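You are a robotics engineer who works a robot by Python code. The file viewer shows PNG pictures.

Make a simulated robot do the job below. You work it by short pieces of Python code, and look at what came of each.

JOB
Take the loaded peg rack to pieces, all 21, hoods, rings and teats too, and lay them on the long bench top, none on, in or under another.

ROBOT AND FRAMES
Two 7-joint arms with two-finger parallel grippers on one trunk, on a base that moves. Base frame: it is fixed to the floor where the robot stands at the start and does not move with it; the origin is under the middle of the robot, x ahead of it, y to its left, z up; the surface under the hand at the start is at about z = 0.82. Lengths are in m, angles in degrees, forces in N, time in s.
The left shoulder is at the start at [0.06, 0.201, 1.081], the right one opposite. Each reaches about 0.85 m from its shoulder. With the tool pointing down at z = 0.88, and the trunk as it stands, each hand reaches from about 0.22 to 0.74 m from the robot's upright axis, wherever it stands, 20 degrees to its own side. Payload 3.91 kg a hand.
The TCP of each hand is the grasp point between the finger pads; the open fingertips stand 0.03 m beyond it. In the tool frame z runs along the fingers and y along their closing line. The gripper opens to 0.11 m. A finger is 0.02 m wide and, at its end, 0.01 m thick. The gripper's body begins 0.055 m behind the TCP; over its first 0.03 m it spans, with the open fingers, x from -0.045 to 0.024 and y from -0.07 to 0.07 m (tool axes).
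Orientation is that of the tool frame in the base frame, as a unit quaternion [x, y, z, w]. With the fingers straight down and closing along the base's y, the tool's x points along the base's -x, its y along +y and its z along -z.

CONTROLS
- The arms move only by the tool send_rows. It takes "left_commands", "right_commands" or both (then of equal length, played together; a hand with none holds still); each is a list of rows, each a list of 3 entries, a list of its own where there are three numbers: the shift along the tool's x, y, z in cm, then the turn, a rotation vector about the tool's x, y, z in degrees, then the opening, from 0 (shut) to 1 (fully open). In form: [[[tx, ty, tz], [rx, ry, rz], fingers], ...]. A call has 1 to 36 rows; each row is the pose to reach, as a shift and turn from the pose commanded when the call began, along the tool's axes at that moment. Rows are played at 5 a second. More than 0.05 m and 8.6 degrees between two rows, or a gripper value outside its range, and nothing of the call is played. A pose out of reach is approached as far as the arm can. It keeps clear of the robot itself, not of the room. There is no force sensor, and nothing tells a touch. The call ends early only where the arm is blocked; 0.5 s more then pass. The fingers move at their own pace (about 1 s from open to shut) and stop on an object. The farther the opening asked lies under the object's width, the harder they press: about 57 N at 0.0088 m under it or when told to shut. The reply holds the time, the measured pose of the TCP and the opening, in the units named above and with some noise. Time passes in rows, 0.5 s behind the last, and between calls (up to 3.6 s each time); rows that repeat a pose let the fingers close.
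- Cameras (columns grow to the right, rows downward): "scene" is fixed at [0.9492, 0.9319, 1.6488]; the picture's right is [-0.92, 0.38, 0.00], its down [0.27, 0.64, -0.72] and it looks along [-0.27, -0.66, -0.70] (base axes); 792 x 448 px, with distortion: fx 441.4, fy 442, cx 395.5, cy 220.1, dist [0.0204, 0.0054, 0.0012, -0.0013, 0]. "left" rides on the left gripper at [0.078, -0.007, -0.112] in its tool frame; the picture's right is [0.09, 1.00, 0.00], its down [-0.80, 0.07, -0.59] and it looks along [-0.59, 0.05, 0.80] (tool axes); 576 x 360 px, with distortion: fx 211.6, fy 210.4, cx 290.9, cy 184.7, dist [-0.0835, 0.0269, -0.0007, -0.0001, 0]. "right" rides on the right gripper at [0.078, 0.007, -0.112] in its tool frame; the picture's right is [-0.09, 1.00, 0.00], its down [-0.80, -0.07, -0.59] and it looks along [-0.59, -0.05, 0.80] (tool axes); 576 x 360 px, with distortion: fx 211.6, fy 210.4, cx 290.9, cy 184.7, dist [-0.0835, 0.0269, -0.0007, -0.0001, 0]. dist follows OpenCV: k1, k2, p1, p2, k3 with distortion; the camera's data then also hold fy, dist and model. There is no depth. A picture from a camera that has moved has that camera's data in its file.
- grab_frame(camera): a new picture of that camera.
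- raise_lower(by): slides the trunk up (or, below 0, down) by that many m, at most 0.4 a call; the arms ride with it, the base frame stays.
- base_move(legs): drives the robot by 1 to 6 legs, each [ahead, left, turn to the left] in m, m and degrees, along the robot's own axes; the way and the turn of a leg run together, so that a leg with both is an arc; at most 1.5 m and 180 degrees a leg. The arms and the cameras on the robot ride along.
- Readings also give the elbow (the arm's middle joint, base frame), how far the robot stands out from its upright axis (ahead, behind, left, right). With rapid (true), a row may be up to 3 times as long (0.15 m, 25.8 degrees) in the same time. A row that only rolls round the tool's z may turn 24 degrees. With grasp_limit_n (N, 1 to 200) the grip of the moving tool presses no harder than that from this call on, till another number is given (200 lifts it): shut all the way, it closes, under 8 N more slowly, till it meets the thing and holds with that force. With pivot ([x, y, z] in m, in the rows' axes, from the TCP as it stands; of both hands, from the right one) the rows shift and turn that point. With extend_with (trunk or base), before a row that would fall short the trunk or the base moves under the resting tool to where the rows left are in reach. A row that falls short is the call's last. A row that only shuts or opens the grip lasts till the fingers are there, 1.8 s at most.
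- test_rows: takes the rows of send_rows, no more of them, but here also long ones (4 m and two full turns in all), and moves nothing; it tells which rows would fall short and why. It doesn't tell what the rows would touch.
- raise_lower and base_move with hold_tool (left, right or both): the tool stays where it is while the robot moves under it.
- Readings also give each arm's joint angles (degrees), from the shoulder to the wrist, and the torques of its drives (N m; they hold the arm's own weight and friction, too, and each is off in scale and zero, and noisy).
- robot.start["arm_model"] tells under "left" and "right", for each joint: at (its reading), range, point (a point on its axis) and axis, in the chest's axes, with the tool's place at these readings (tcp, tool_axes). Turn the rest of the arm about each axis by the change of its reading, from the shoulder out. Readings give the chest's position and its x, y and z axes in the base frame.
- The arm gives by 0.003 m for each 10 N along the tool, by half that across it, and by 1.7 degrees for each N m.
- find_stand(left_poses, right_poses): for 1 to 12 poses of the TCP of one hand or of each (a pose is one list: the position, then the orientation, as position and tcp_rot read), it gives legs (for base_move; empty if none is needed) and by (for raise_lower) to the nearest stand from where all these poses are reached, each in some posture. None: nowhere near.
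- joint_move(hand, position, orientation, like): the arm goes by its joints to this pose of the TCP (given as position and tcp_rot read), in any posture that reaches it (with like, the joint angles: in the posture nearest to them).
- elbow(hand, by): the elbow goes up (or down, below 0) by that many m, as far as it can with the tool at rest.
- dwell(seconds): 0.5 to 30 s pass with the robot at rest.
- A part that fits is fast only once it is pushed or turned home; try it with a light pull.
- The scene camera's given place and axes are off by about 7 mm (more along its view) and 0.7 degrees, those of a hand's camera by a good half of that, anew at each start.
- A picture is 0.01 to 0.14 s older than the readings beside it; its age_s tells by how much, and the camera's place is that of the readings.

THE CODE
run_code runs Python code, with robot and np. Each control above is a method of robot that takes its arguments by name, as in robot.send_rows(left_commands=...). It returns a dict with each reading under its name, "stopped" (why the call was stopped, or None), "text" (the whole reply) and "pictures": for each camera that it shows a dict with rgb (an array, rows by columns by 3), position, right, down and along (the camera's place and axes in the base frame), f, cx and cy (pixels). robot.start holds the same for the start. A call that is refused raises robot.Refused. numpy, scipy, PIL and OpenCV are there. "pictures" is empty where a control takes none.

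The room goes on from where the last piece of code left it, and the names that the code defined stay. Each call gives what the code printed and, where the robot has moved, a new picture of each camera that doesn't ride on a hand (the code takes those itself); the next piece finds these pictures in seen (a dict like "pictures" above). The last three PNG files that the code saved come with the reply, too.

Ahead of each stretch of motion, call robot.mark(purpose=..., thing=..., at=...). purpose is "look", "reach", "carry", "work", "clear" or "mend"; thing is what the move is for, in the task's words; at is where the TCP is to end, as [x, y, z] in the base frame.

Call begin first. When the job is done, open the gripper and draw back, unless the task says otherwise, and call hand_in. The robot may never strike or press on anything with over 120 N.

Request:
begin()

```text
The code runs in /workdir/runs/start0.
time: 0.0
left_position: [0.4555, 0.2386, 1.1135]
left_tcp_rot: [0.0, 1.0, 0.001, -0.001]
left_gripper_width: 0.1102
left_joint angles: [-6.1, 16.5, 0.8, 89.7, -20.6, 77.1, 12.1]
left_joint torques: [-2.74, -10.99, 0.55, -5.35, 0.0, -0.15, -0.15]
left_elbow: [0.1547, 0.3008, 1.3875]
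right_position: [0.4187, -0.1549, 1.1507]
right_tcp_rot: [0.0, 1.0, 0.0, 0.0]
right_gripper_width: 0.1101
right_joint angles: [10.9, 17.0, 40.3, 91.9, -28.4, 86.0, 34.0]
right_joint torques: [-3.39, -9.59, 3.59, -5.07, 0.01, -0.02, 0.0]
right_elbow: [0.1582, -0.3314, 1.3778]
trunk travel left (down, up): [-0.525, 0.065]
robot x, y, heading: [0.0003, -0.0028, 0.3]
stands out: [0.5, 0.287, 0.37, 0.408]
chest position: [0.0014, -0.001, 1.0805]
chest axes: [[1.0, 0.0, -0.0017], [0.0, 1.0, -0.0001], [0.0017, 0.0001, 1.0]]
at 0 s; pictures: scene
```

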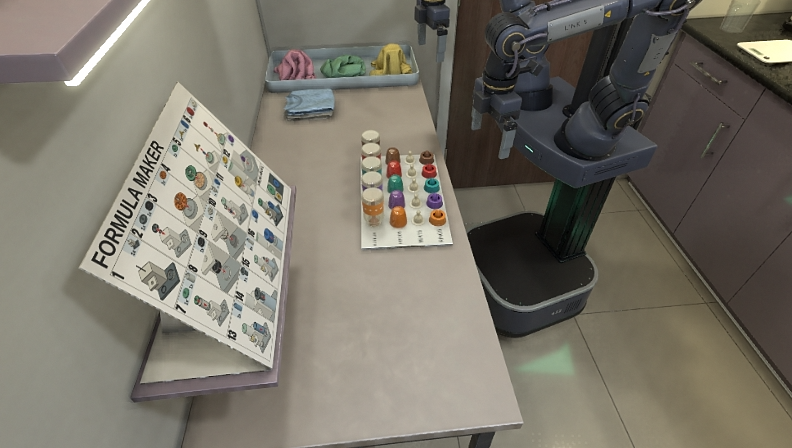

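```python
from PIL import Image
import cv2, json
print(robot.start.keys())
for k,v in robot.start.items():
    if k not in('pictures','text'): print(k, v)
P={}
for c in ['scene','left','right']:
    r=robot.grab_frame(camera=c)
    p=r['pictures'][c]
    P[c]=p
    print(c,{k:v for k,v in p.items() if k!='rgb'})
s=P['scene']['rgb']
Image.fromarray(s[110:260,340:480]).resize((1120,1200),Image.LANCZOS).save('a.png')
Image.fromarray(P['left']['rgb']).resize((1152,720),Image.LANCZOS).save('b.png')
Image.fromarray(P['right']['rgb']).resize((1152,720),Image.LANCZOS).save('c.png')
```

```text
dict_keys(['stopped', 'text', 'time', 'left_position', 'left_tcp_rot', 'left_gripper_width', 'left_joint angles', 'left_joint torques', 'left_elbow', 'right_position', 'right_tcp_rot', 'right_gripper_width', 'right_joint angles', 'right_joint torques', 'right_elbow', 'trunk travel left (down, up)', 'robot x, y, heading', 'stands out', 'chest position', 'chest axes', 'pictures', 'arm_model'])
stopped None
time 0.0
left_position [0.4555, 0.2386, 1.1135]
left_tcp_rot [0.0, 1.0, 0.001, -0.001]
left_gripper_width 0.1102
left_joint angles [-6.1, 16.5, 0.8, 89.7, -20.6, 77.1, 12.1]
left_joint torques [-2.74, -10.99, 0.55, -5.35, 0.0, -0.15, -0.15]
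left_elbow [0.1547, 0.3008, 1.3875]
right_position [0.4187, -0.1549, 1.1507]
right_tcp_rot [0.0, 1.0, 0.0, 0.0]
right_gripper_width 0.1101
right_joint angles [10.9, 17.0, 40.3, 91.9, -28.4, 86.0, 34.0]
right_joint torques [-3.39, -9.59, 3.59, -5.07, 0.01, -0.02, 0.0]
right_elbow [0.1582, -0.3314, 1.3778]
trunk travel left (down, up) [-0.525, 0.065]
robot x, y, heading [0.0003, -0.0028, 0.3]
stands out [0.5, 0.287, 0.37, 0.408]
chest position [0.0014, -0.001, 1.0805]
chest axes [[1.0, 0.0, -0.0017], [0.0, 1.0, -0.0001], [0.0017, 0.0001, 1.0]]
arm_model {'left': {'at': [-6.14, 16.52, 0.76, 89.67, -20.63, 77.11, 12.1], 'range': [[-129.0, 129.0], [-84.0, 118.0], [-147.0, 147.0], [2.0, 152.0], [-164.0, 164.0], [-115.0, 115.0], [-172.0, 172.0]], 'point': [[0.0585, 0.1462, -0.1509], [0.0582, 0.2013, 0.0003], [0.0867, 0.2318, 0.0928], [0.1532, 0.3028, 0.3084], [0.2485, 0.2824, 0.2864], [0.4508, 0.239, 0.2396], [0.451, 0.2389, 0.1696]], 'axis': [[-0.0016, 0.3428, 0.9394], [0.1076, 0.934, -0.3407], [-0.2812, -0.3001, -0.9115], [0.1202, 0.9314, -0.3437], [-0.9537, 0.2044, 0.2205], [0.2096, 0.9778, 0.0], [-0.0025, 0.0006, 1.0]], 'slides': [False, False, False, False, False, False, False], 'tcp': [0.4513, 0.2389, 0.0346], 'tool_axes': [[-1.0, 0.0, -0.0025], [0.0, 1.0, -0.0006], [0.0025, -0.0006, -1.0]]}, 'right': {'at': [10.85, 17.01, 40.32, 91.89, -28.41, 86.04, 33.96], 'range': [[-129.0, 129.0], [-84.0, 118.0], [-147.0, 147.0], [2.0, 152.0], [-164.0, 164.0], [-115.0, 115.0], [-172.0, 172.0]], 'point': [[0.0585, -0.1463, -0.1509], [0.0582, -0.2015, 0.0003], [0.0872, -0.24, 0.0895], [0.1548, -0.3298, 0.2977], [0.2375, -0.2742, 0.2911], [0.4132, -0.1561, 0.277], [0.4134, -0.1561, 0.207]], 'axis': [[0.0016, 0.343, -0.9394], [0.1877, 0.9225, 0.3371], [0.2858, -0.3797, 0.8799], [-0.4649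, 0.748, 0.4738], [0.8281, 0.5567, -0.0663], [-0.558, 0.8299, -0.0011], [0.0029, 0.0006, -1.0]], 'slides': [False, False, False, False, False, False, False], 'tcp': [0.4138, -0.156, 0.072], 'tool_axes': [[-1.0, 0.0009, -0.0029], [0.0009, 1.0, 0.0006], [0.0029, 0.0006, -1.0]]}}
scene {'position': array([0.9492, 0.9319, 1.6488]), 'right': array([-0.9246,  0.381 ,  0.    ]), 'down': array([ 0.2657,  0.6448, -0.7167]), 'along': array([-0.273 , -0.6626, -0.6974]), 'f': 441.4, 'cx': 395.5, 'cy': 220.1, 'fy': 442.0, 'dist': array([ 0.0204,  0.0054,  0.0012, -0.0013,  0.    ]), 'model': 'radial', 'age_s': 0.049}
left {'position': array([0.3767, 0.2318, 1.2253]), 'right': array([-8.760e-02,  9.961e-01,  3.000e-04]), 'down': array([0.8015, 0.0703, 0.5939]), 'along': array([ 0.5915,  0.0522, -0.8046]), 'f': 211.6, 'cx': 290.9, 'cy': 184.7, 'fy': 210.4, 'dist': array([-0.0835,  0.0269, -0.0007, -0.0001,  0.    ]), 'model': 'radial', 'age_s': 0.049}
right {'position': array([ 0.3389, -0.1496,  1.2631]), 'right': array([0.0872, 0.9962, 0.0015]), 'down': array([ 0.8007, -0.0709,  0.5949]), 'along': array([ 0.5927, -0.0506, -0.8039]), 'f': 211.6, 'cx': 290.9, 'cy': 184.7, 'fy': 210.4, 'dist': array([-0.0835,  0.0269, -0.0007, -0.0001,  0.    ]), 'model': 'radial', 'age_s': 0.041}
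at 0 s; pictures: a.png, b.png, c.png
```

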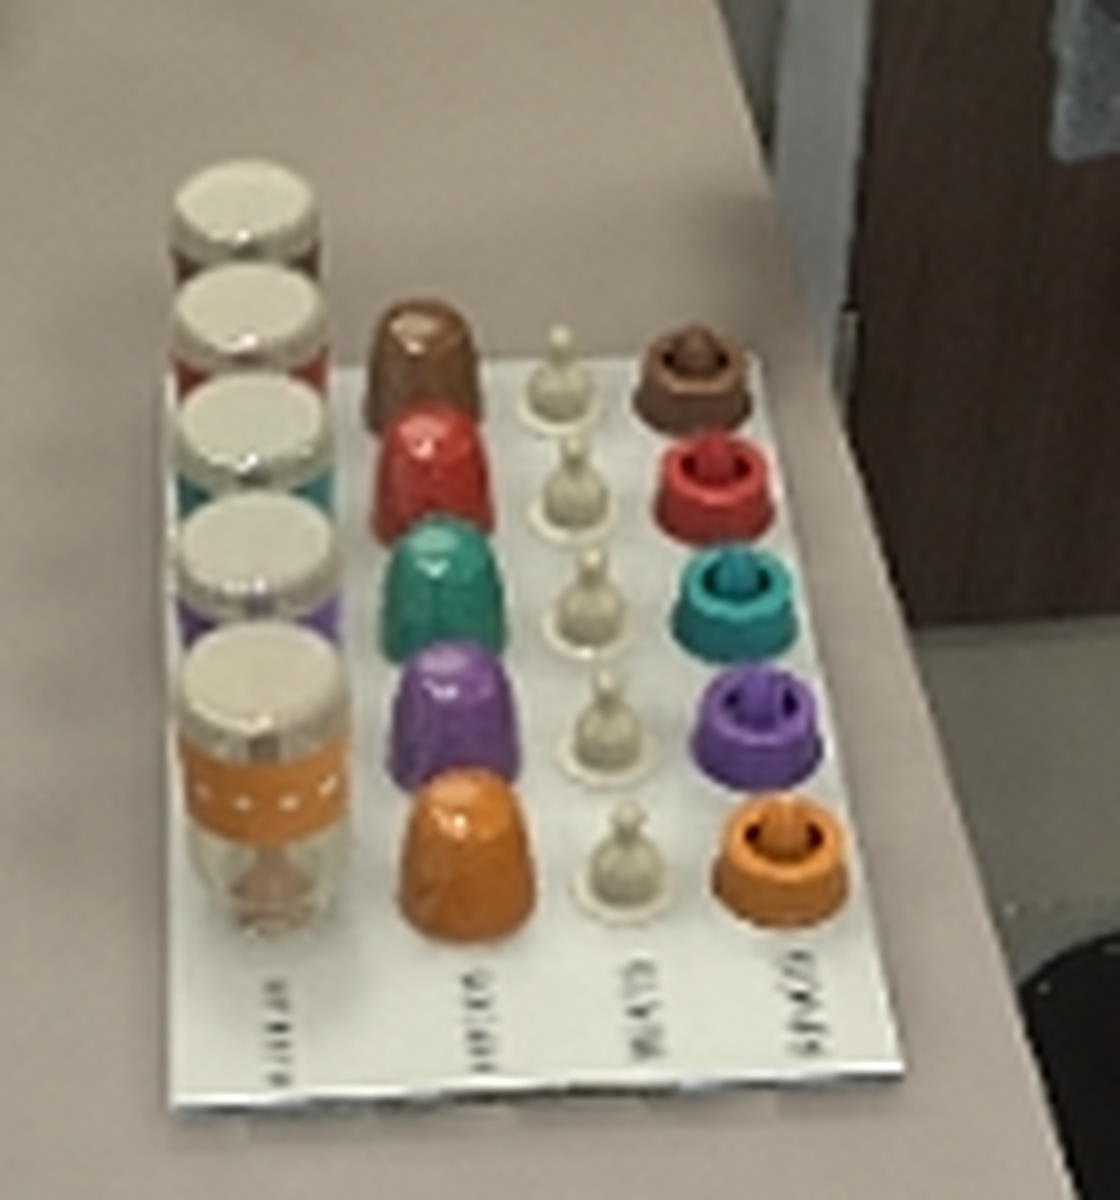

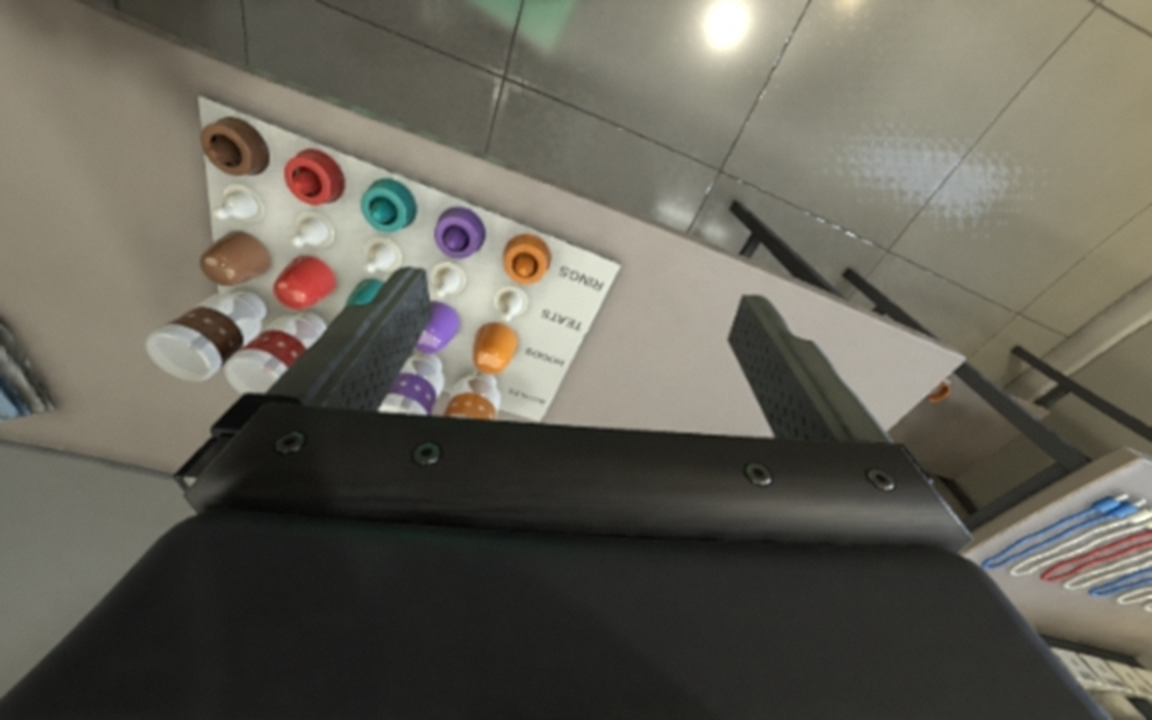

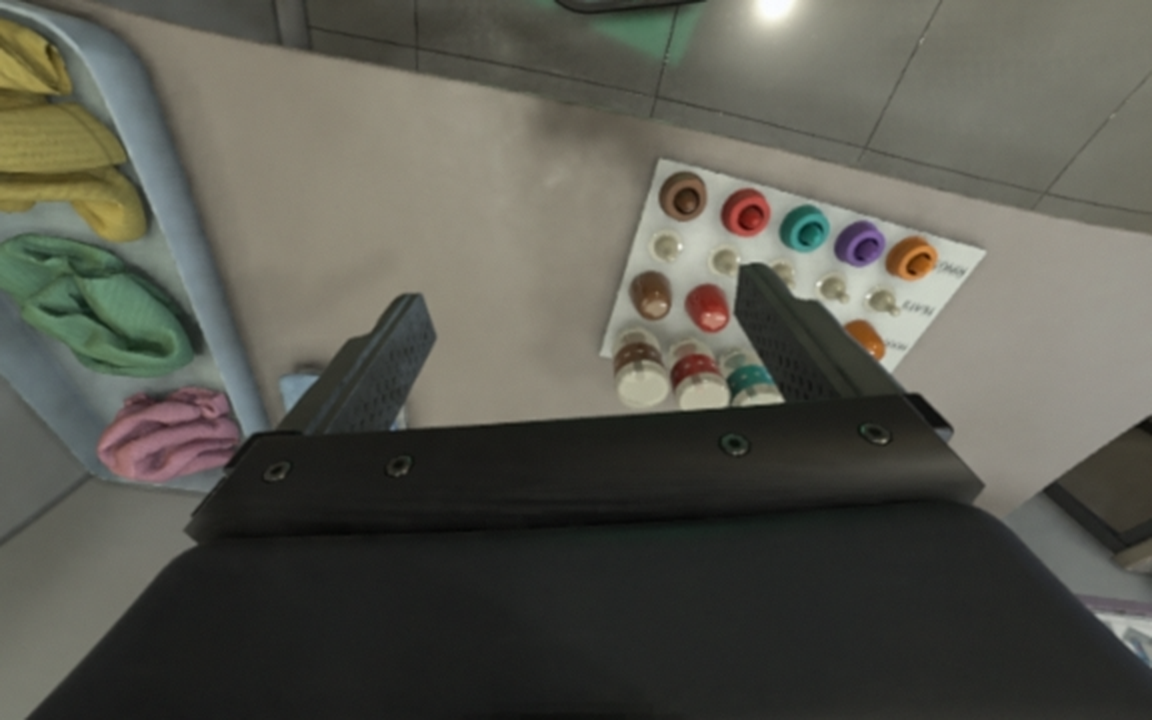

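```python
from scipy.spatial.transform import Rotation as Rot
from scipy.optimize import least_squares
def grab(c,n=1):
    acc=None
    for i in range(n):
        r=robot.grab_frame(camera=c); p=r['pictures'][c]
        acc=p['rgb'].astype(np.float32) if acc is None else acc+p['rgb']
    p=dict(p); p['rgb']=(acc/n).clip(0,255).astype(np.uint8); p['r']={k:v for k,v in r.items() if k not in('pictures','text')}
    return p
def Kof(p): return np.array([[p['f'],0,p['cx']],[0,p['fy'],p['cy']],[0,0,1.]])
def Rof(p):
    R=np.array([p['right'],p['down'],p['along']]); u,s,vt=np.linalg.svd(R); return u@vt
def proj(p,X):
    X=np.atleast_2d(np.array(X,float)); c=(X-p['position'])@Rof(p).T
    x=c[:,0]/c[:,2]; y=c[:,1]/c[:,2]; k1,k2,p1,p2,k3=p['dist']; r2=x*x+y*y
    d=1+k1*r2+k2*r2*r2+k3*r2**3
    xd=x*d+2*p1*x*y+p2*(r2+2*x*x); yd=y*d+p1*(r2+2*y*y)+2*p2*x*y
    return np.stack([p['f']*xd+p['cx'],p['fy']*yd+p['cy']],1)
def ray(p,uv):
    uv=np.atleast_2d(np.array(uv,float))
    n=cv2.undistortPointsIter(uv.reshape(-1,1,2),Kof(p),np.array(p['dist']),None,None,(3,100,1e-9)).reshape(-1,2)
    d=np.c_[n,np.ones(len(n))]@Rof(p); return d/np.linalg.norm(d,axis=1,keepdims=True)
def onz(p,uv,z):
    d=ray(p,uv); t=(z-p['position'][2])/d[:,2]; return p['position']+d*t[:,None]
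def tri(obs):
    A=np.zeros((3,3));b=np.zeros(3)
    for p,uv in obs:
        d=ray(p,uv)[0]; M=np.eye(3)-np.outer(d,d); A+=M; b+=M@p['position']
    X=np.linalg.solve(A,b); return X,[np.round(proj(p,X)[0]-uv,1) for p,uv in obs]
def crop(p,x0,y0,x1,y1,s,name,grid=20,pts=None):
    im=cv2.resize(p['rgb'][y0:y1,x0:x1],None,fx=s,fy=s,interpolation=cv2.INTER_CUBIC).copy()
    if grid:
        for x in range((x0//grid+1)*grid,x1,grid):
            X=int((x-x0+.5)*s); cv2.line(im,(X,0),(X,8),(255,255,0),1); cv2.putText(im,str(x),(X-12,20),0,.4,(255,255,0),1)
        for y in range((y0//grid+1)*grid,y1,grid):
            Y=int((y-y0+.5)*s); cv2.line(im,(0,Y),(8,Y),(255,255,0),1); cv2.putText(im,str(y),(10,Y+4),0,.4,(255,255,0),1)
    if pts is not None:
        for u,v in pts:
            if np.isfinite(u) and abs(u)<5000 and abs(v)<5000: cv2.circle(im,(int((u-x0+.5)*s),int((v-y0+.5)*s)),1,(0,255,0),-1)
    if name: Image.fromarray(im).save(name)
    return im
P0={c:grab(c,8) for c in ['scene','left','right']}
print(P0['left']['r']['time'])
crop(P0['scene'],340,110,480,260,7,'a.png')
crop(P0['left'],60,35,320,220,5,'b.png')
crop(P0['right'],285,65,505,215,6,'c.png')
```

```text
Traceback (most recent call last):
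  File "code2", line 44, in <module>
    print(P0['left']['r']['time'])
          ~~~~~~~~~~~~~~~^^^^^^^^
KeyError: 'time'
at 0 s; pictures: none, as the robot has not moved
```

```python
print(P0['left']['r'])
crop(P0['scene'],340,110,480,260,7,'a.png')
crop(P0['left'],60,35,320,220,5,'b.png')
crop(P0['right'],285,65,505,215,6,'c.png');
```

```text
{'stopped': None, 'taken': ''}
at 0 s; pictures: a.png, b.png, c.png
```

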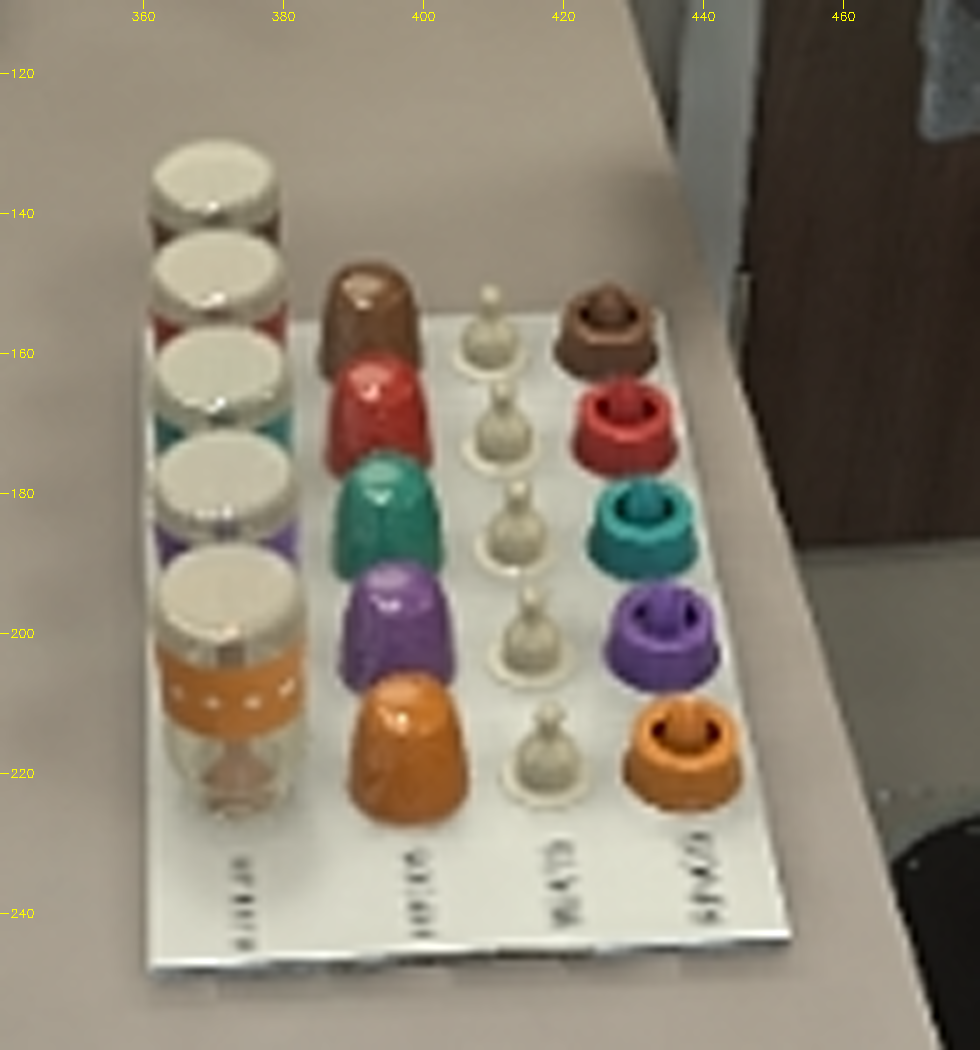

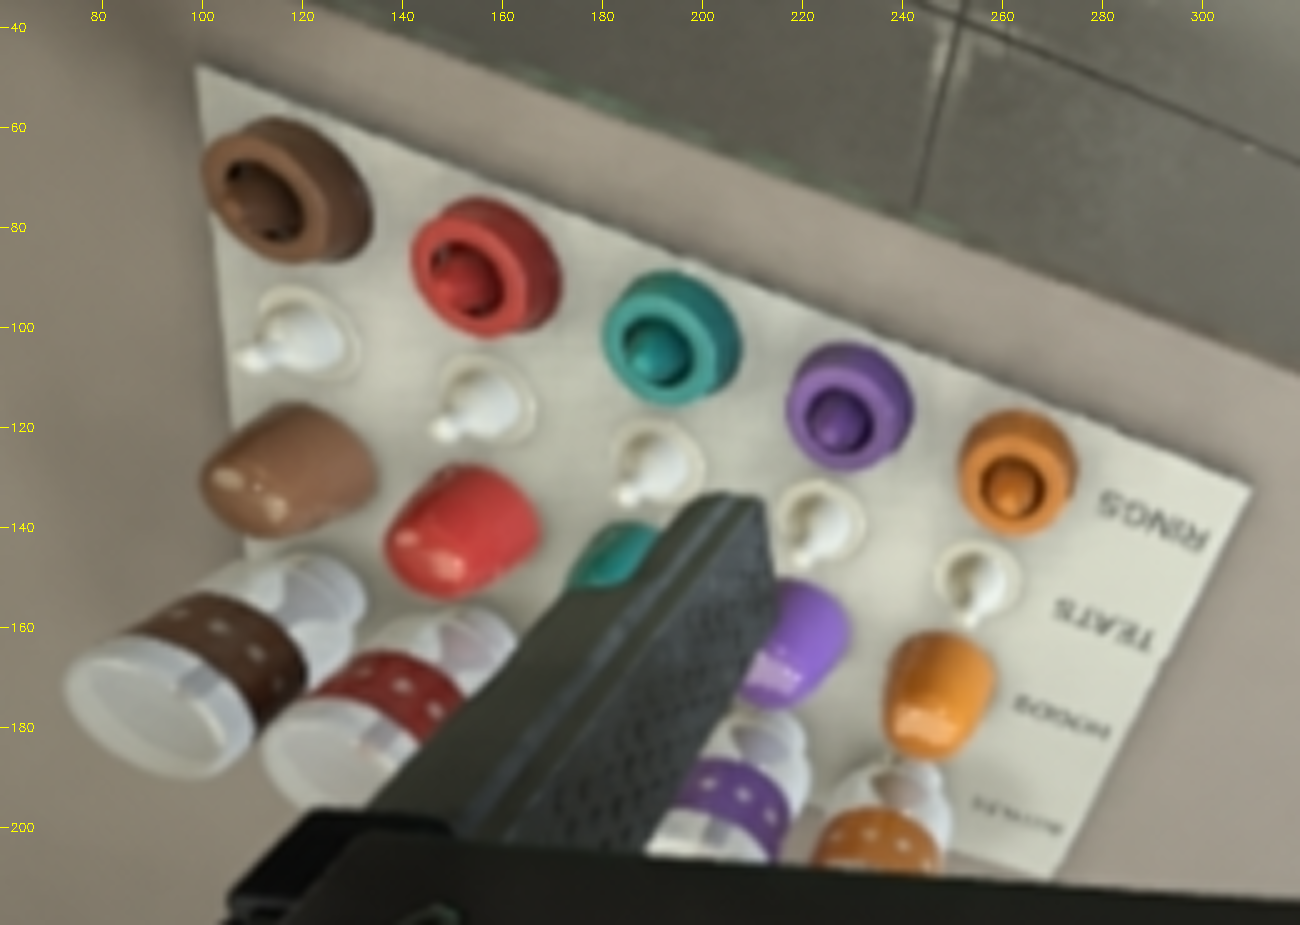

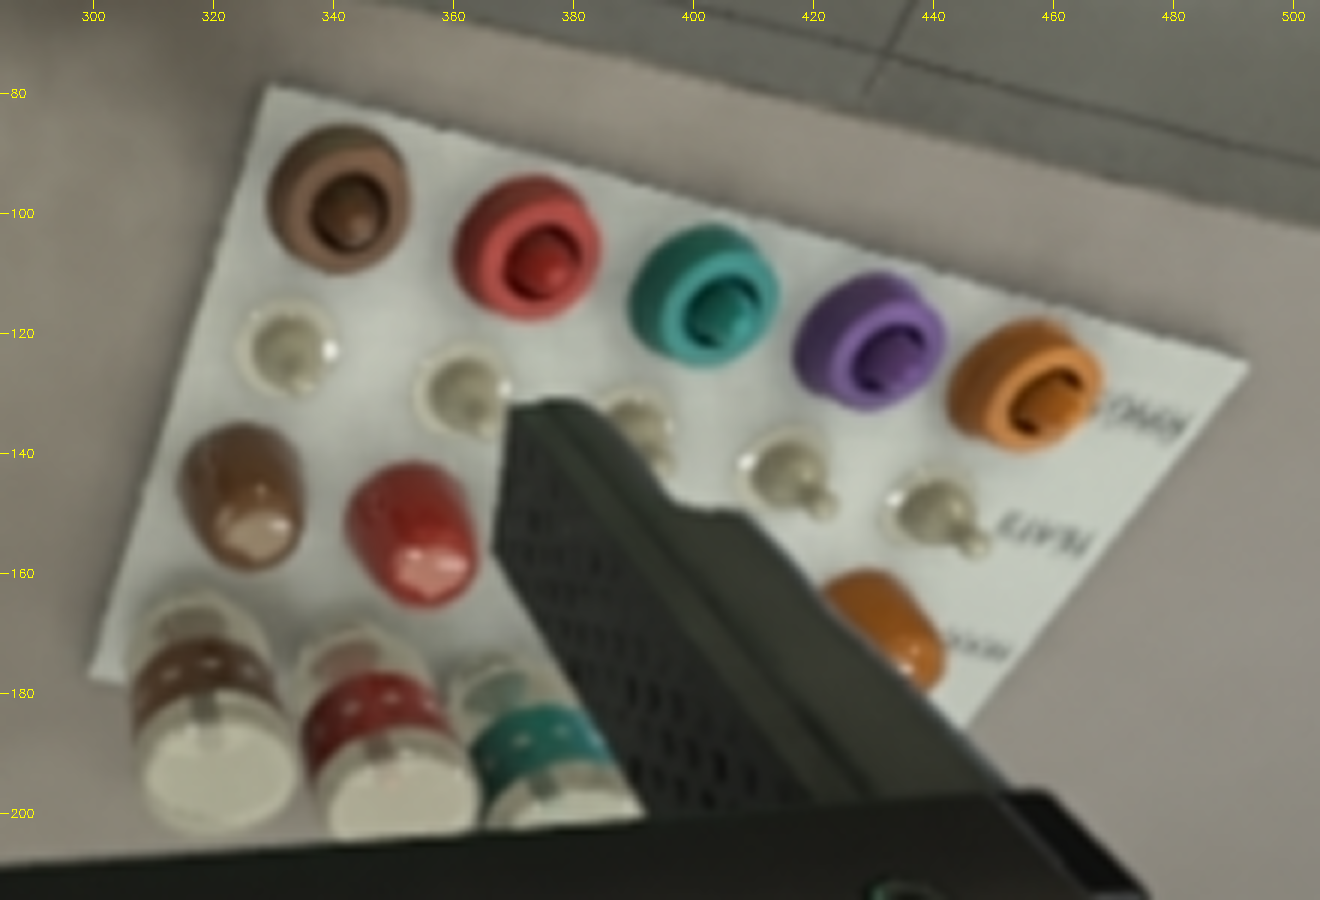

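```python
S,L,Rr=P0['scene'],P0['left'],P0['right']
s_=lambda x,y:(S,np.array([x/7+339.5,y/7+109.5]))
l_=lambda x,y:(L,np.array([x/5+59.5,y/5+34.5]))
r_=lambda x,y:(Rr,np.array([x/6+284.5,y/6+64.5]))
np.set_printoptions(precision=4,suppress=True,linewidth=160)
F={'A':[l_(197,65),r_(268,85),s_(662,311)],
'B':[l_(1254,487),r_(1250,366),s_(791,937)],
'C':[l_(1052,880),s_(150,968)],
'D':[r_(88,677),s_(147,315)],
'teat0tip':[l_(250,358),r_(303,381),s_(490,294)],
'teat1tip':[l_(443,430),r_(490,425),s_(503,389)],
'teat2tip':[l_(626,496),s_(517,488)],
'teat3tip':[l_(803,556),r_(824,506),s_(531,595)],
'teat4tip':[l_(971,614),r_(976,543),s_(549,711)],
'ring0top':[l_(264,199),r_(351,213),s_(607,314)],
'ring1top':[l_(466,279),r_(544,262),s_(626,408)],
'ring2top':[l_(657,352),r_(724,311),s_(644,507)],
'ring3top':[l_(839,421),r_(891,359),s_(664,616)],
'ring4top':[l_(1012,486),r_(1048,400),s_(686,731)],
'bot0top':[l_(152,716),r_(219,778),s_(214,174)],
'bot1top':[l_(342,764),r_(402,804),s_(217,264)],
}
for k,o in F.items():
    X,e=tri(o); print(k,X,e, '| LR', tri(o[:2])[0] if len(o)==3 else '')
Image.fromarray(S['rgb']).resize((1584,896),Image.LANCZOS).save('a.png')
```

```text
A [ 0.4114 -0.0789  0.8313] [array([-0.9, -2.9]), array([ 2.4, -2.4]), array([-2.9, -0.4])] | LR [ 0.4159 -0.0827  0.827 ]
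B [0.5321 0.2849 0.8313] [array([ 0.6, -0.9]), array([ 1.3, -0.8]), array([-1.8, -0.3])] | LR [0.5344 0.2841 0.8302]
C [0.7481 0.2132 0.834 ] [array([ 0.7, -0.6]), array([-0.7, -0.7])] | LR 
D [ 0.6247 -0.1515  0.8411] [array([ 1. , -1.8]), array([-1.4, -0.9])] | LR 
teat0tip [ 0.4966 -0.0725  0.8673] [array([-1.3, -1.4]), array([ 2.1, -1.9]), array([-2.1, -0.2])] | LR [ 0.5014 -0.0756  0.8623]
teat1tip [ 0.5178 -0.0096  0.8671] [array([-0.3, -1.5]), array([ 1.9, -1.4]), array([-2.1, -0.4])] | LR [ 0.5219 -0.012   0.864 ]
teat2tip [0.5371 0.0575 0.8718] [array([ 1.4, -1. ]), array([-0.7, -0.8])] | LR 
teat3tip [0.5591 0.1148 0.8663] [array([-0.2, -1. ]), array([ 1.5, -0.8]), array([-1.6, -0.2])] | LR [0.5627 0.114  0.8633]
teat4tip [0.5793 0.1775 0.8661] [array([-0.2, -0.9]), array([ 1.4, -0.7]), array([-1.4, -0.1])] | LR [0.5828 0.1773 0.863 ]
ring0top [ 0.4476 -0.0568  0.8536] [array([-0.9, -1.7]), array([ 2., -2.]), array([-2.2, -0.2])] | LR [ 0.4514 -0.0595  0.8496]
ring1top [0.4682 0.0061 0.8538] [array([ 0.1, -1.8]), array([ 1.8, -1.5]), array([-2.2, -0.4])] | LR [0.4717 0.0037 0.8516]
ring2top [0.4891 0.0685 0.8541] [array([ 0.4, -1.6]), array([ 1.6, -1.1]), array([-2. , -0.4])] | LR [0.4921 0.0666 0.8526]
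ring3top [0.5101 0.131  0.8536] [array([ 0.8, -1.3]), array([ 1.3, -1.1]), array([-1.9, -0.6])] | LR [0.5125 0.1292 0.8532]
ring4top [0.5302 0.1933 0.8533] [array([ 0.9, -1.2]), array([ 0.9, -0.6]), array([-1.6, -0.5])] | LR [0.5321 0.1918 0.8534]
bot0top [ 0.606  -0.1081  0.9339] [array([-2.1, -0.5]), array([ 2.1, -1.9]), array([-1.8, -0.3])] | LR [ 0.6128 -0.1117  0.9289]
bot1top [ 0.6251 -0.0467  0.9324] [array([-1.6,  0.3]), array([ 1.4, -1.6]), array([-1.1,  0.1])] | LR [ 0.63   -0.0483  0.9284]
at 0 s; pictures: a.png
```

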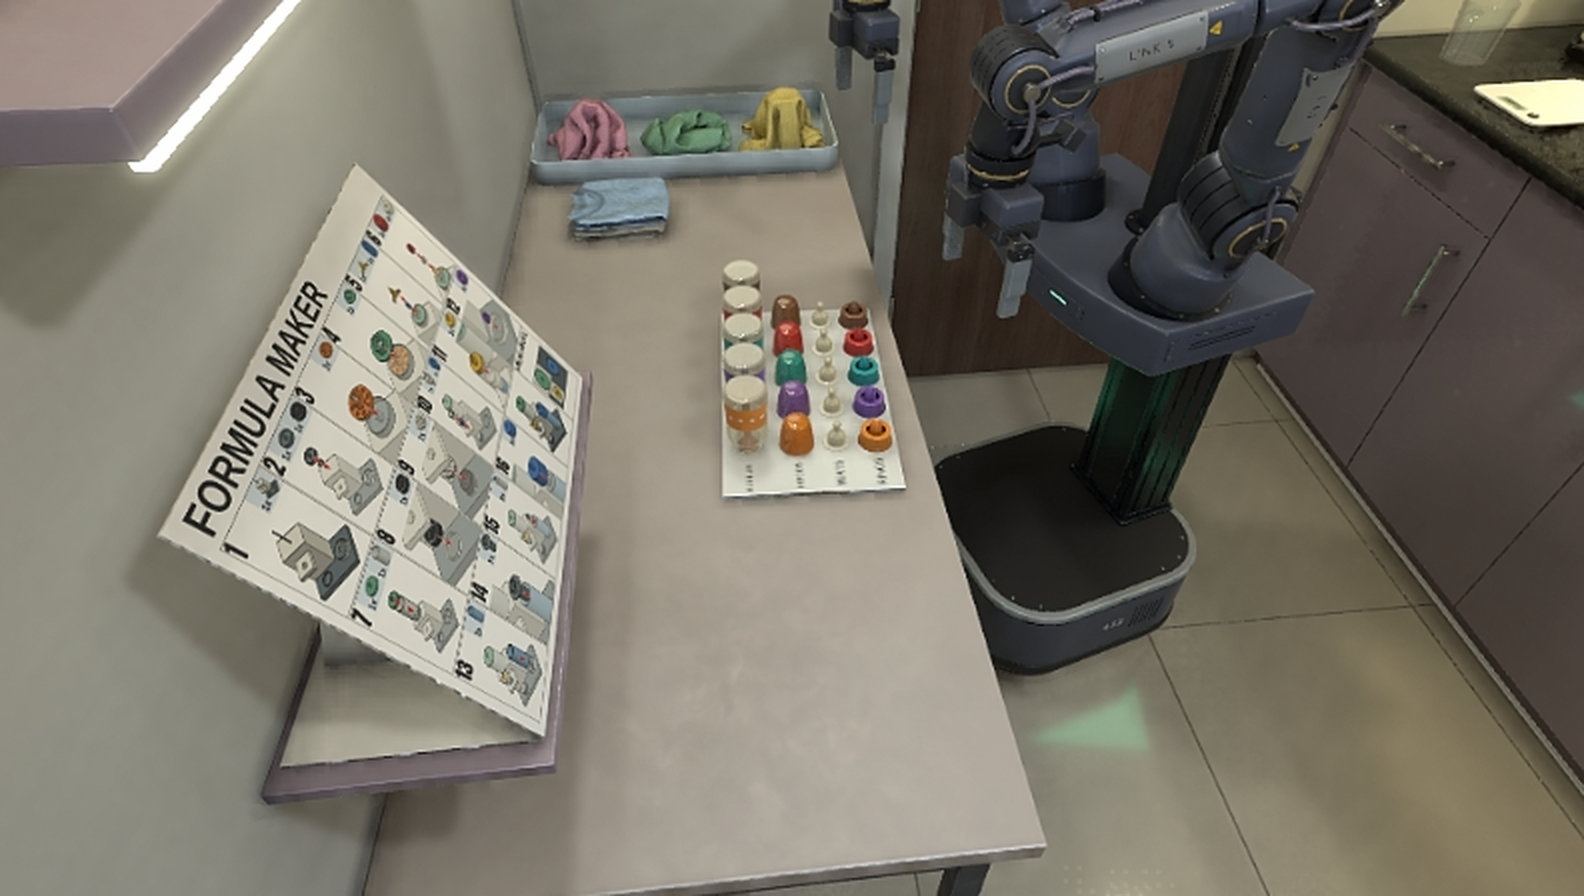

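```python
def ortho(p,z,x0,x1,y0,y1,res):
    xs=np.arange(x1,x0,-res); ys=np.arange(y1,y0,-res)
    YY,XX=np.meshgrid(ys,xs)
    pts=np.stack([XX.ravel(),YY.ravel(),np.full(XX.size,z)],1)
    uv=proj(p,pts).reshape(XX.shape+(2,)).astype(np.float32)
    c=(pts-p['position'])@Rof(p).T
    bad=((c[:,2]<=0)|(np.hypot(c[:,0],c[:,1])>2*c[:,2])).reshape(XX.shape)
    uv[bad]=-10
    im=cv2.remap(p['rgb'],uv[...,0],uv[...,1],cv2.INTER_CUBIC)
    for x in np.arange(np.ceil(x0*10)/10,x1,.1):
        r=int((x1-x)/res); im[r,::4]=(255,255,0); cv2.putText(im,'%.1f'%x,(2,r-2),0,.45,(255,255,0),1)
    for y in np.arange(np.ceil(y0*10)/10,y1,.1):
        c_=int((y1-y)/res); im[::4,min(c_,im.shape[1]-1)]=(255,255,0); cv2.putText(im,'%.1f'%y,(c_+2,12),0,.45,(255,255,0),1)
    return im
Image.fromarray(ortho(S,.82,0.1,1.35,-1.0,0.95,.0014)).save('a.png')
Image.fromarray(ortho(Rr,.82,0.1,1.0,-1.0,0.6,.0014)).save('b.png')
Image.fromarray(ortho(L,.82,0.1,1.1,-.6,1.0,.0014)).save('c.png')
```

```text
at 0 s; pictures: a.png, b.png, c.png
```

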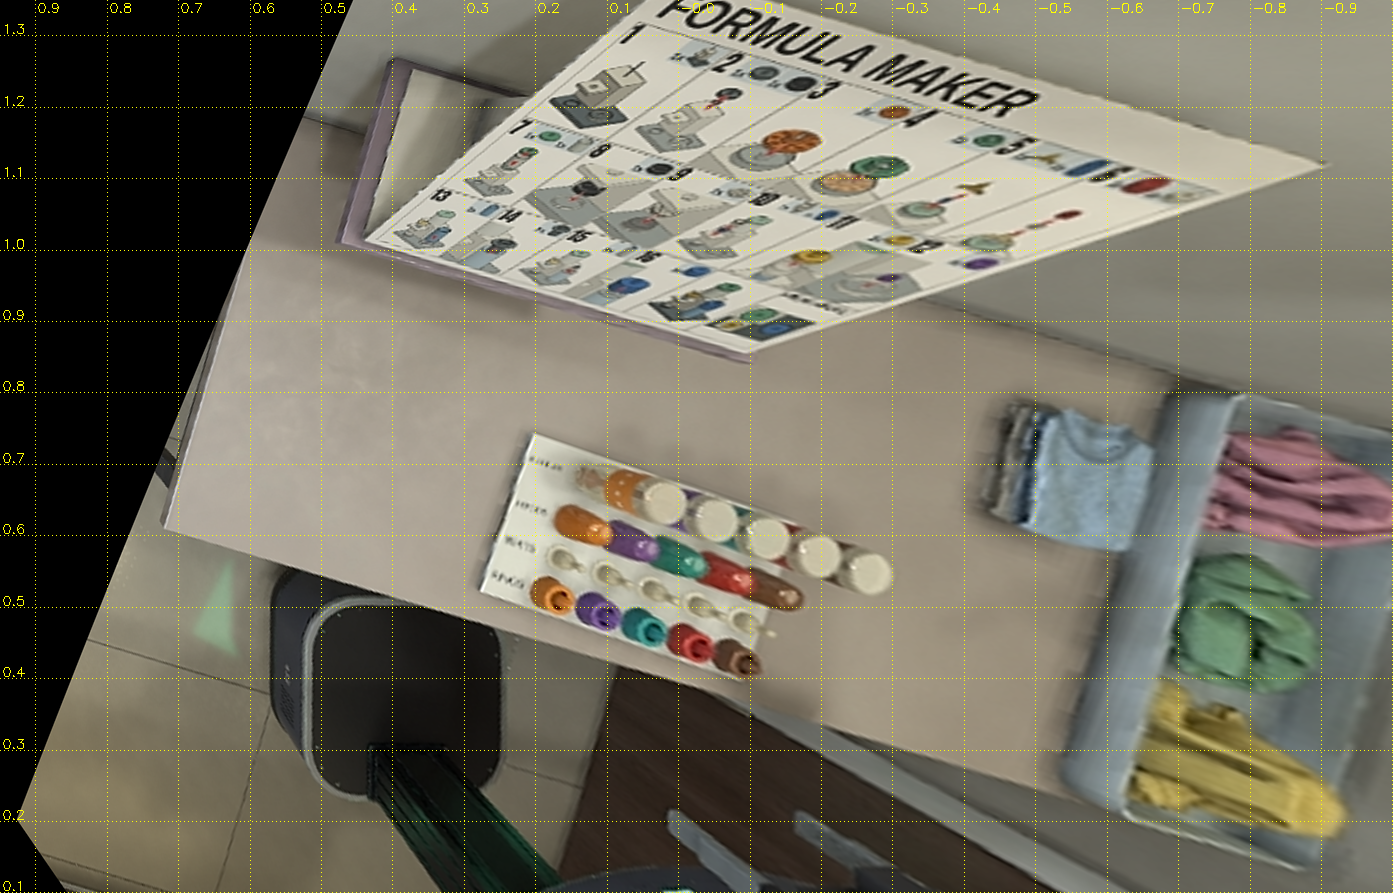

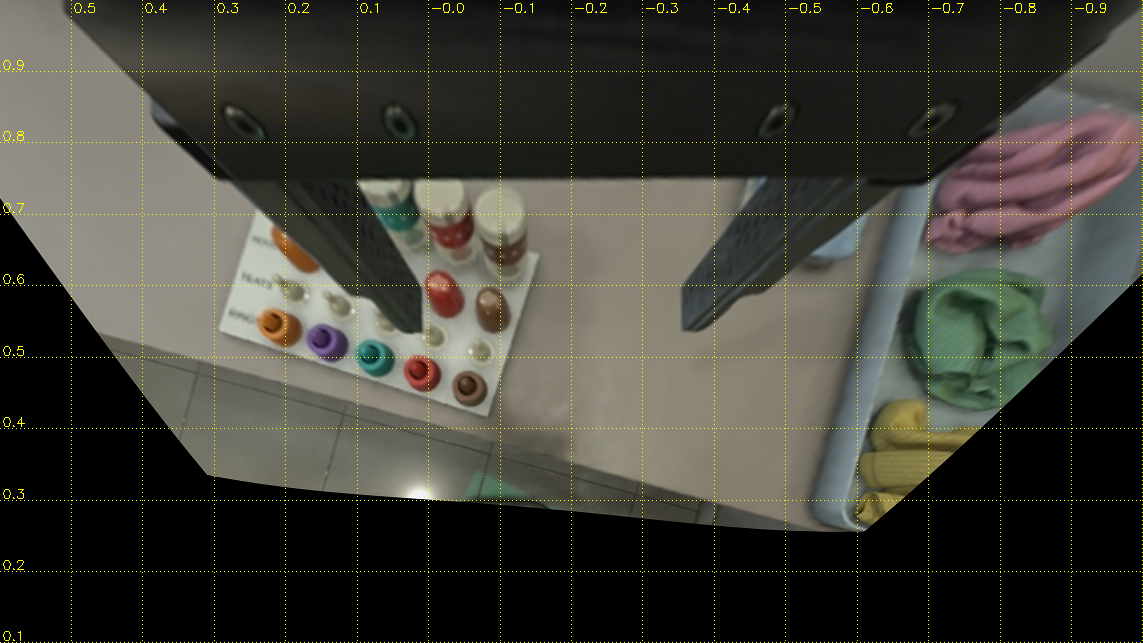

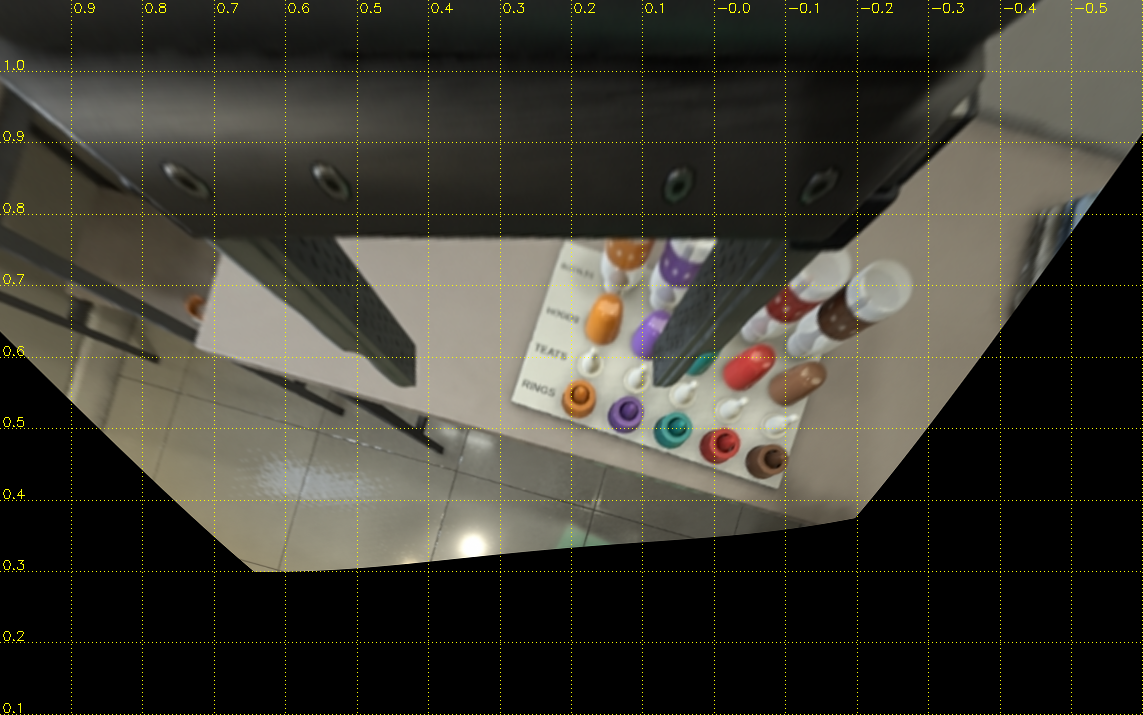

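```python
for i in range(4):
    p=grab('left'); print(p['position'],p['along'],p['age_s'])
# base outline and shelf
for z in (0.15,0.2,0.25,0.3):
    print(z,onz(S,[(468,230),(490,300),(510,311),(585,290),(595,265),(540,214)],z)[:,:2].tolist())
print('table',onz(S,[(521,424),(420,90),(190,420),(255,135),(460,210)],.82))
print('shelf',onz(S,[(133,399),(277,382),(295,187)],1.03))
crop(S,440,160,640,360,5,'a.png')
crop(L,300,60,576,300,4,'b.png')
Image.fromarray(Rr['rgb']).resize((1152,720),Image.LANCZOS).save('c.png')
```

```text
[0.3767 0.2318 1.2253] [ 0.5915  0.0522 -0.8046] 0.049
[0.3767 0.2318 1.2253] [ 0.5915  0.0522 -0.8046] 0.049
[0.3767 0.2318 1.2253] [ 0.5915  0.0522 -0.8046] 0.049
[0.3767 0.2318 1.2253] [ 0.5915  0.0522 -0.8046] 0.049
0.15 [[0.06904494478762369, -0.2984148815333669], [0.18259648526535222, 0.08917742461273037], [0.13624630178795116, 0.1656105743508145], [-0.21066195758683337, 0.19532244023018652], [-0.34136846698720236, 0.10270587273141407], [-0.31343722092751314, -0.2606947372297057]]
0.2 [[0.09840693622118302, -0.25737155081768215], [0.2081703948842022, 0.1172906677201252], [0.16336645451720289, 0.19117400595106748], [-0.1719689379182039, 0.21989468335034312], [-0.29831507537433866, 0.13036780652073177], [-0.27131561627954426, -0.22090975133333157]]
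0.25 [[0.12776892765474257, -0.21632822010199737], [0.23374430450305228, 0.14540391082752024], [0.1904866072464545, 0.21673743755132058], [-0.13327591824957463, 0.24446692647049972], [-0.25526168376147473, 0.15802974031004946], [-0.22919401163157538, -0.18112476543695766]]
0.3 [[0.1571309190883019, -0.1752848893863126], [0.25931821412190226, 0.17351715393491507], [0.21760675997570633, 0.24230086915157367], [-0.09458289858094515, 0.2690391695906563], [-0.21220829214861126, 0.18569167409936704], [-0.1870724069836065, -0.14133977954058352]]
table [[ 0.6156  0.7221  0.82  ]
 [ 0.2635 -0.4837  0.82  ]
 [ 1.1697  0.4841  0.82  ]
 [ 0.9035 -0.4115  0.82  ]
 [ 0.4451  0.1753  0.82  ]]
shelf [[1.1849 0.5361 1.03  ]
 [0.9945 0.5899 1.03  ]
 [0.8696 0.1654 1.03  ]]
at 0 s; pictures: a.png, b.png, c.png
```

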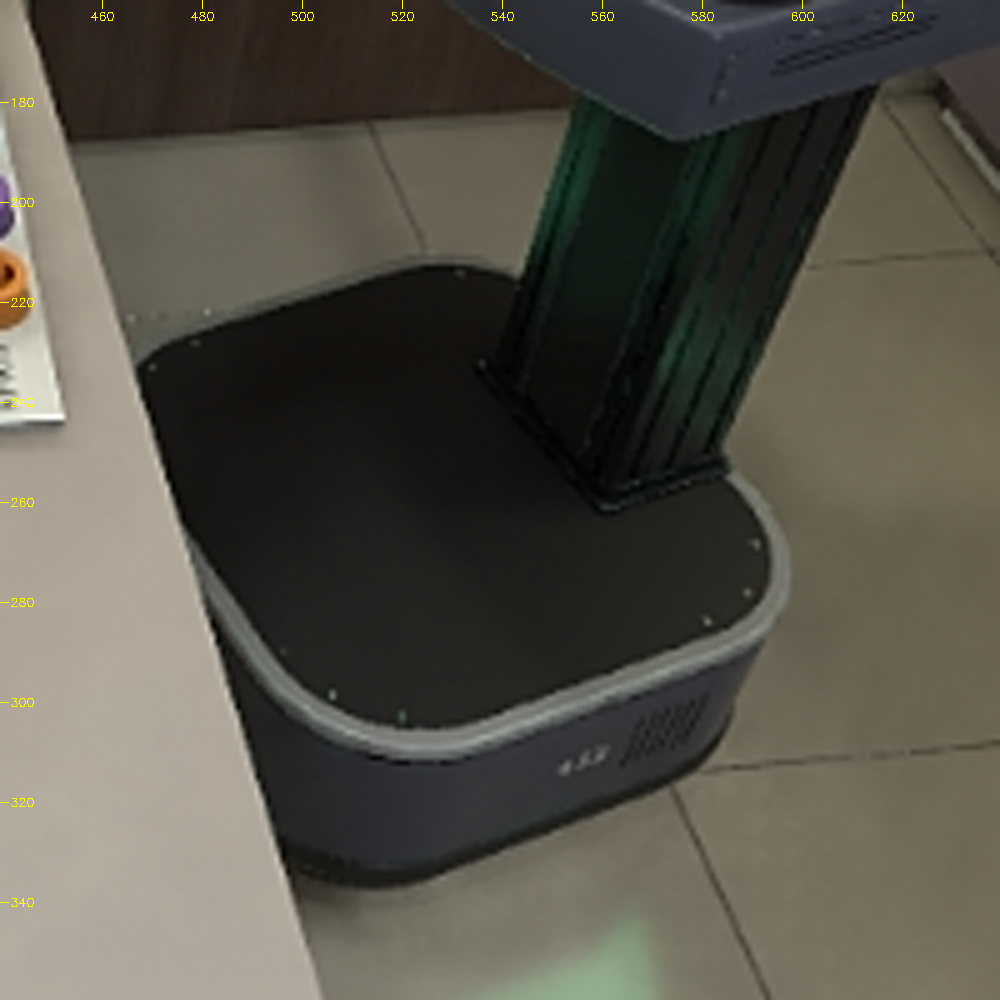

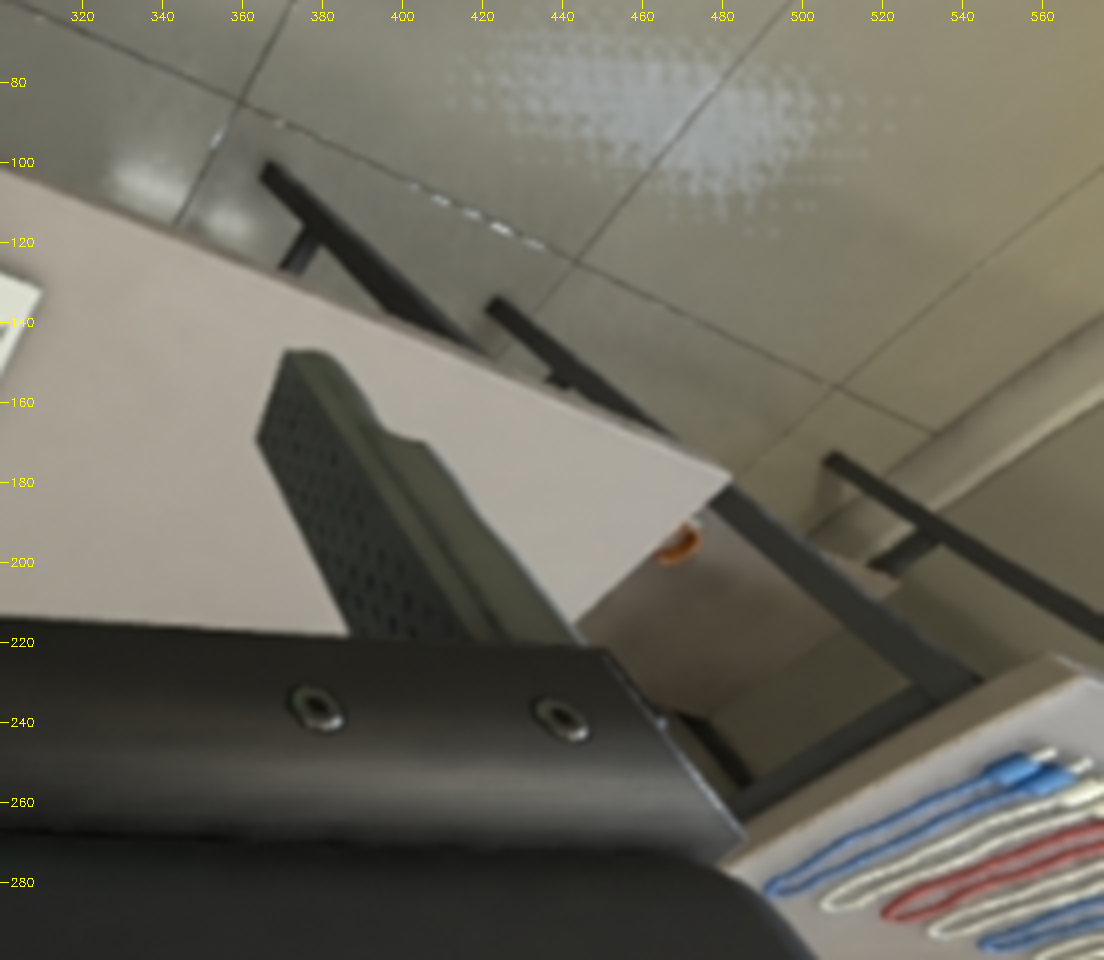

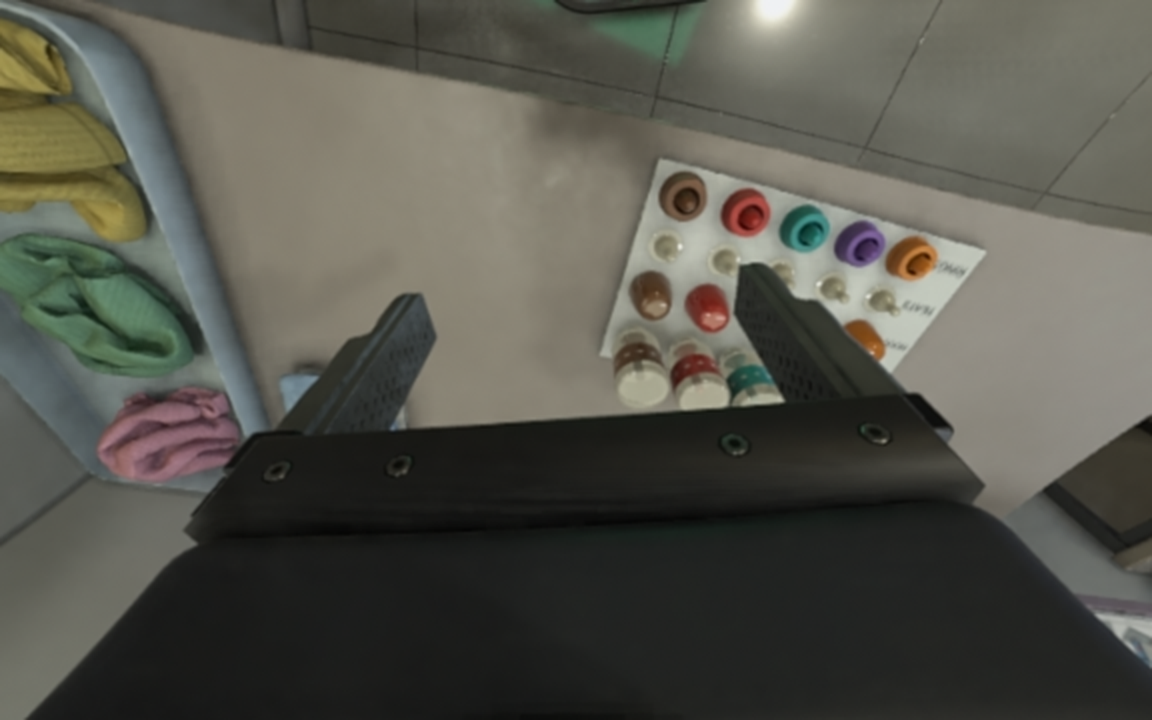

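```python
robot.mark(purpose='reach',thing='loaded peg rack',at=[0.677,0.28,1.113])
r=robot.base_move(legs=[[0.137,0.221,-18.3]])
print(r['text'])
P1={c:grab(c,6) for c in ['scene','left','right']}
Image.fromarray(P1['left']['rgb']).resize((1152,720),Image.LANCZOS).save('b.png')
Image.fromarray(P1['right']['rgb']).resize((1152,720),Image.LANCZOS).save('c.png')
```

```text
time: 2.2
left_position: [0.6766, 0.2753, 1.113]
left_tcp_rot: [0.158, 0.987, -0.001, -0.001]
left_gripper_width: 0.1102
left_joint angles: [-6.1, 16.6, 0.7, 89.6, -20.6, 77.2, 12.0]
left_joint torques: [-2.85, -11.4, 0.75, -5.22, 0.01, -0.15, -0.17]
left_elbow: [0.4167, 0.4279, 1.3875]
right_position: [0.518, -0.0897, 1.1502]
right_tcp_rot: [0.159, 0.987, 0.0, -0.001]
right_gripper_width: 0.1101
right_joint angles: [10.8, 17.0, 40.3, 91.9, -28.4, 86.1, 34.0]
right_joint torques: [-3.88, -9.78, 3.69, -5.06, 0.09, 0.06, -0.01]
right_elbow: [0.2148, -0.1729, 1.3756]
trunk travel left (down, up): [-0.525, 0.065]
robot x, y, heading: [0.1666, 0.1885, -18.3]
stands out: [0.501, 0.287, 0.37, 0.408]
chest position: [0.171, 0.1884, 1.081]
chest axes: [[0.9498, -0.3128, -0.0019], [0.3128, 0.9498, -0.0002], [0.0019, -0.0004, 1.0]]
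at 2 s; pictures: scene, b.png, c.png
```

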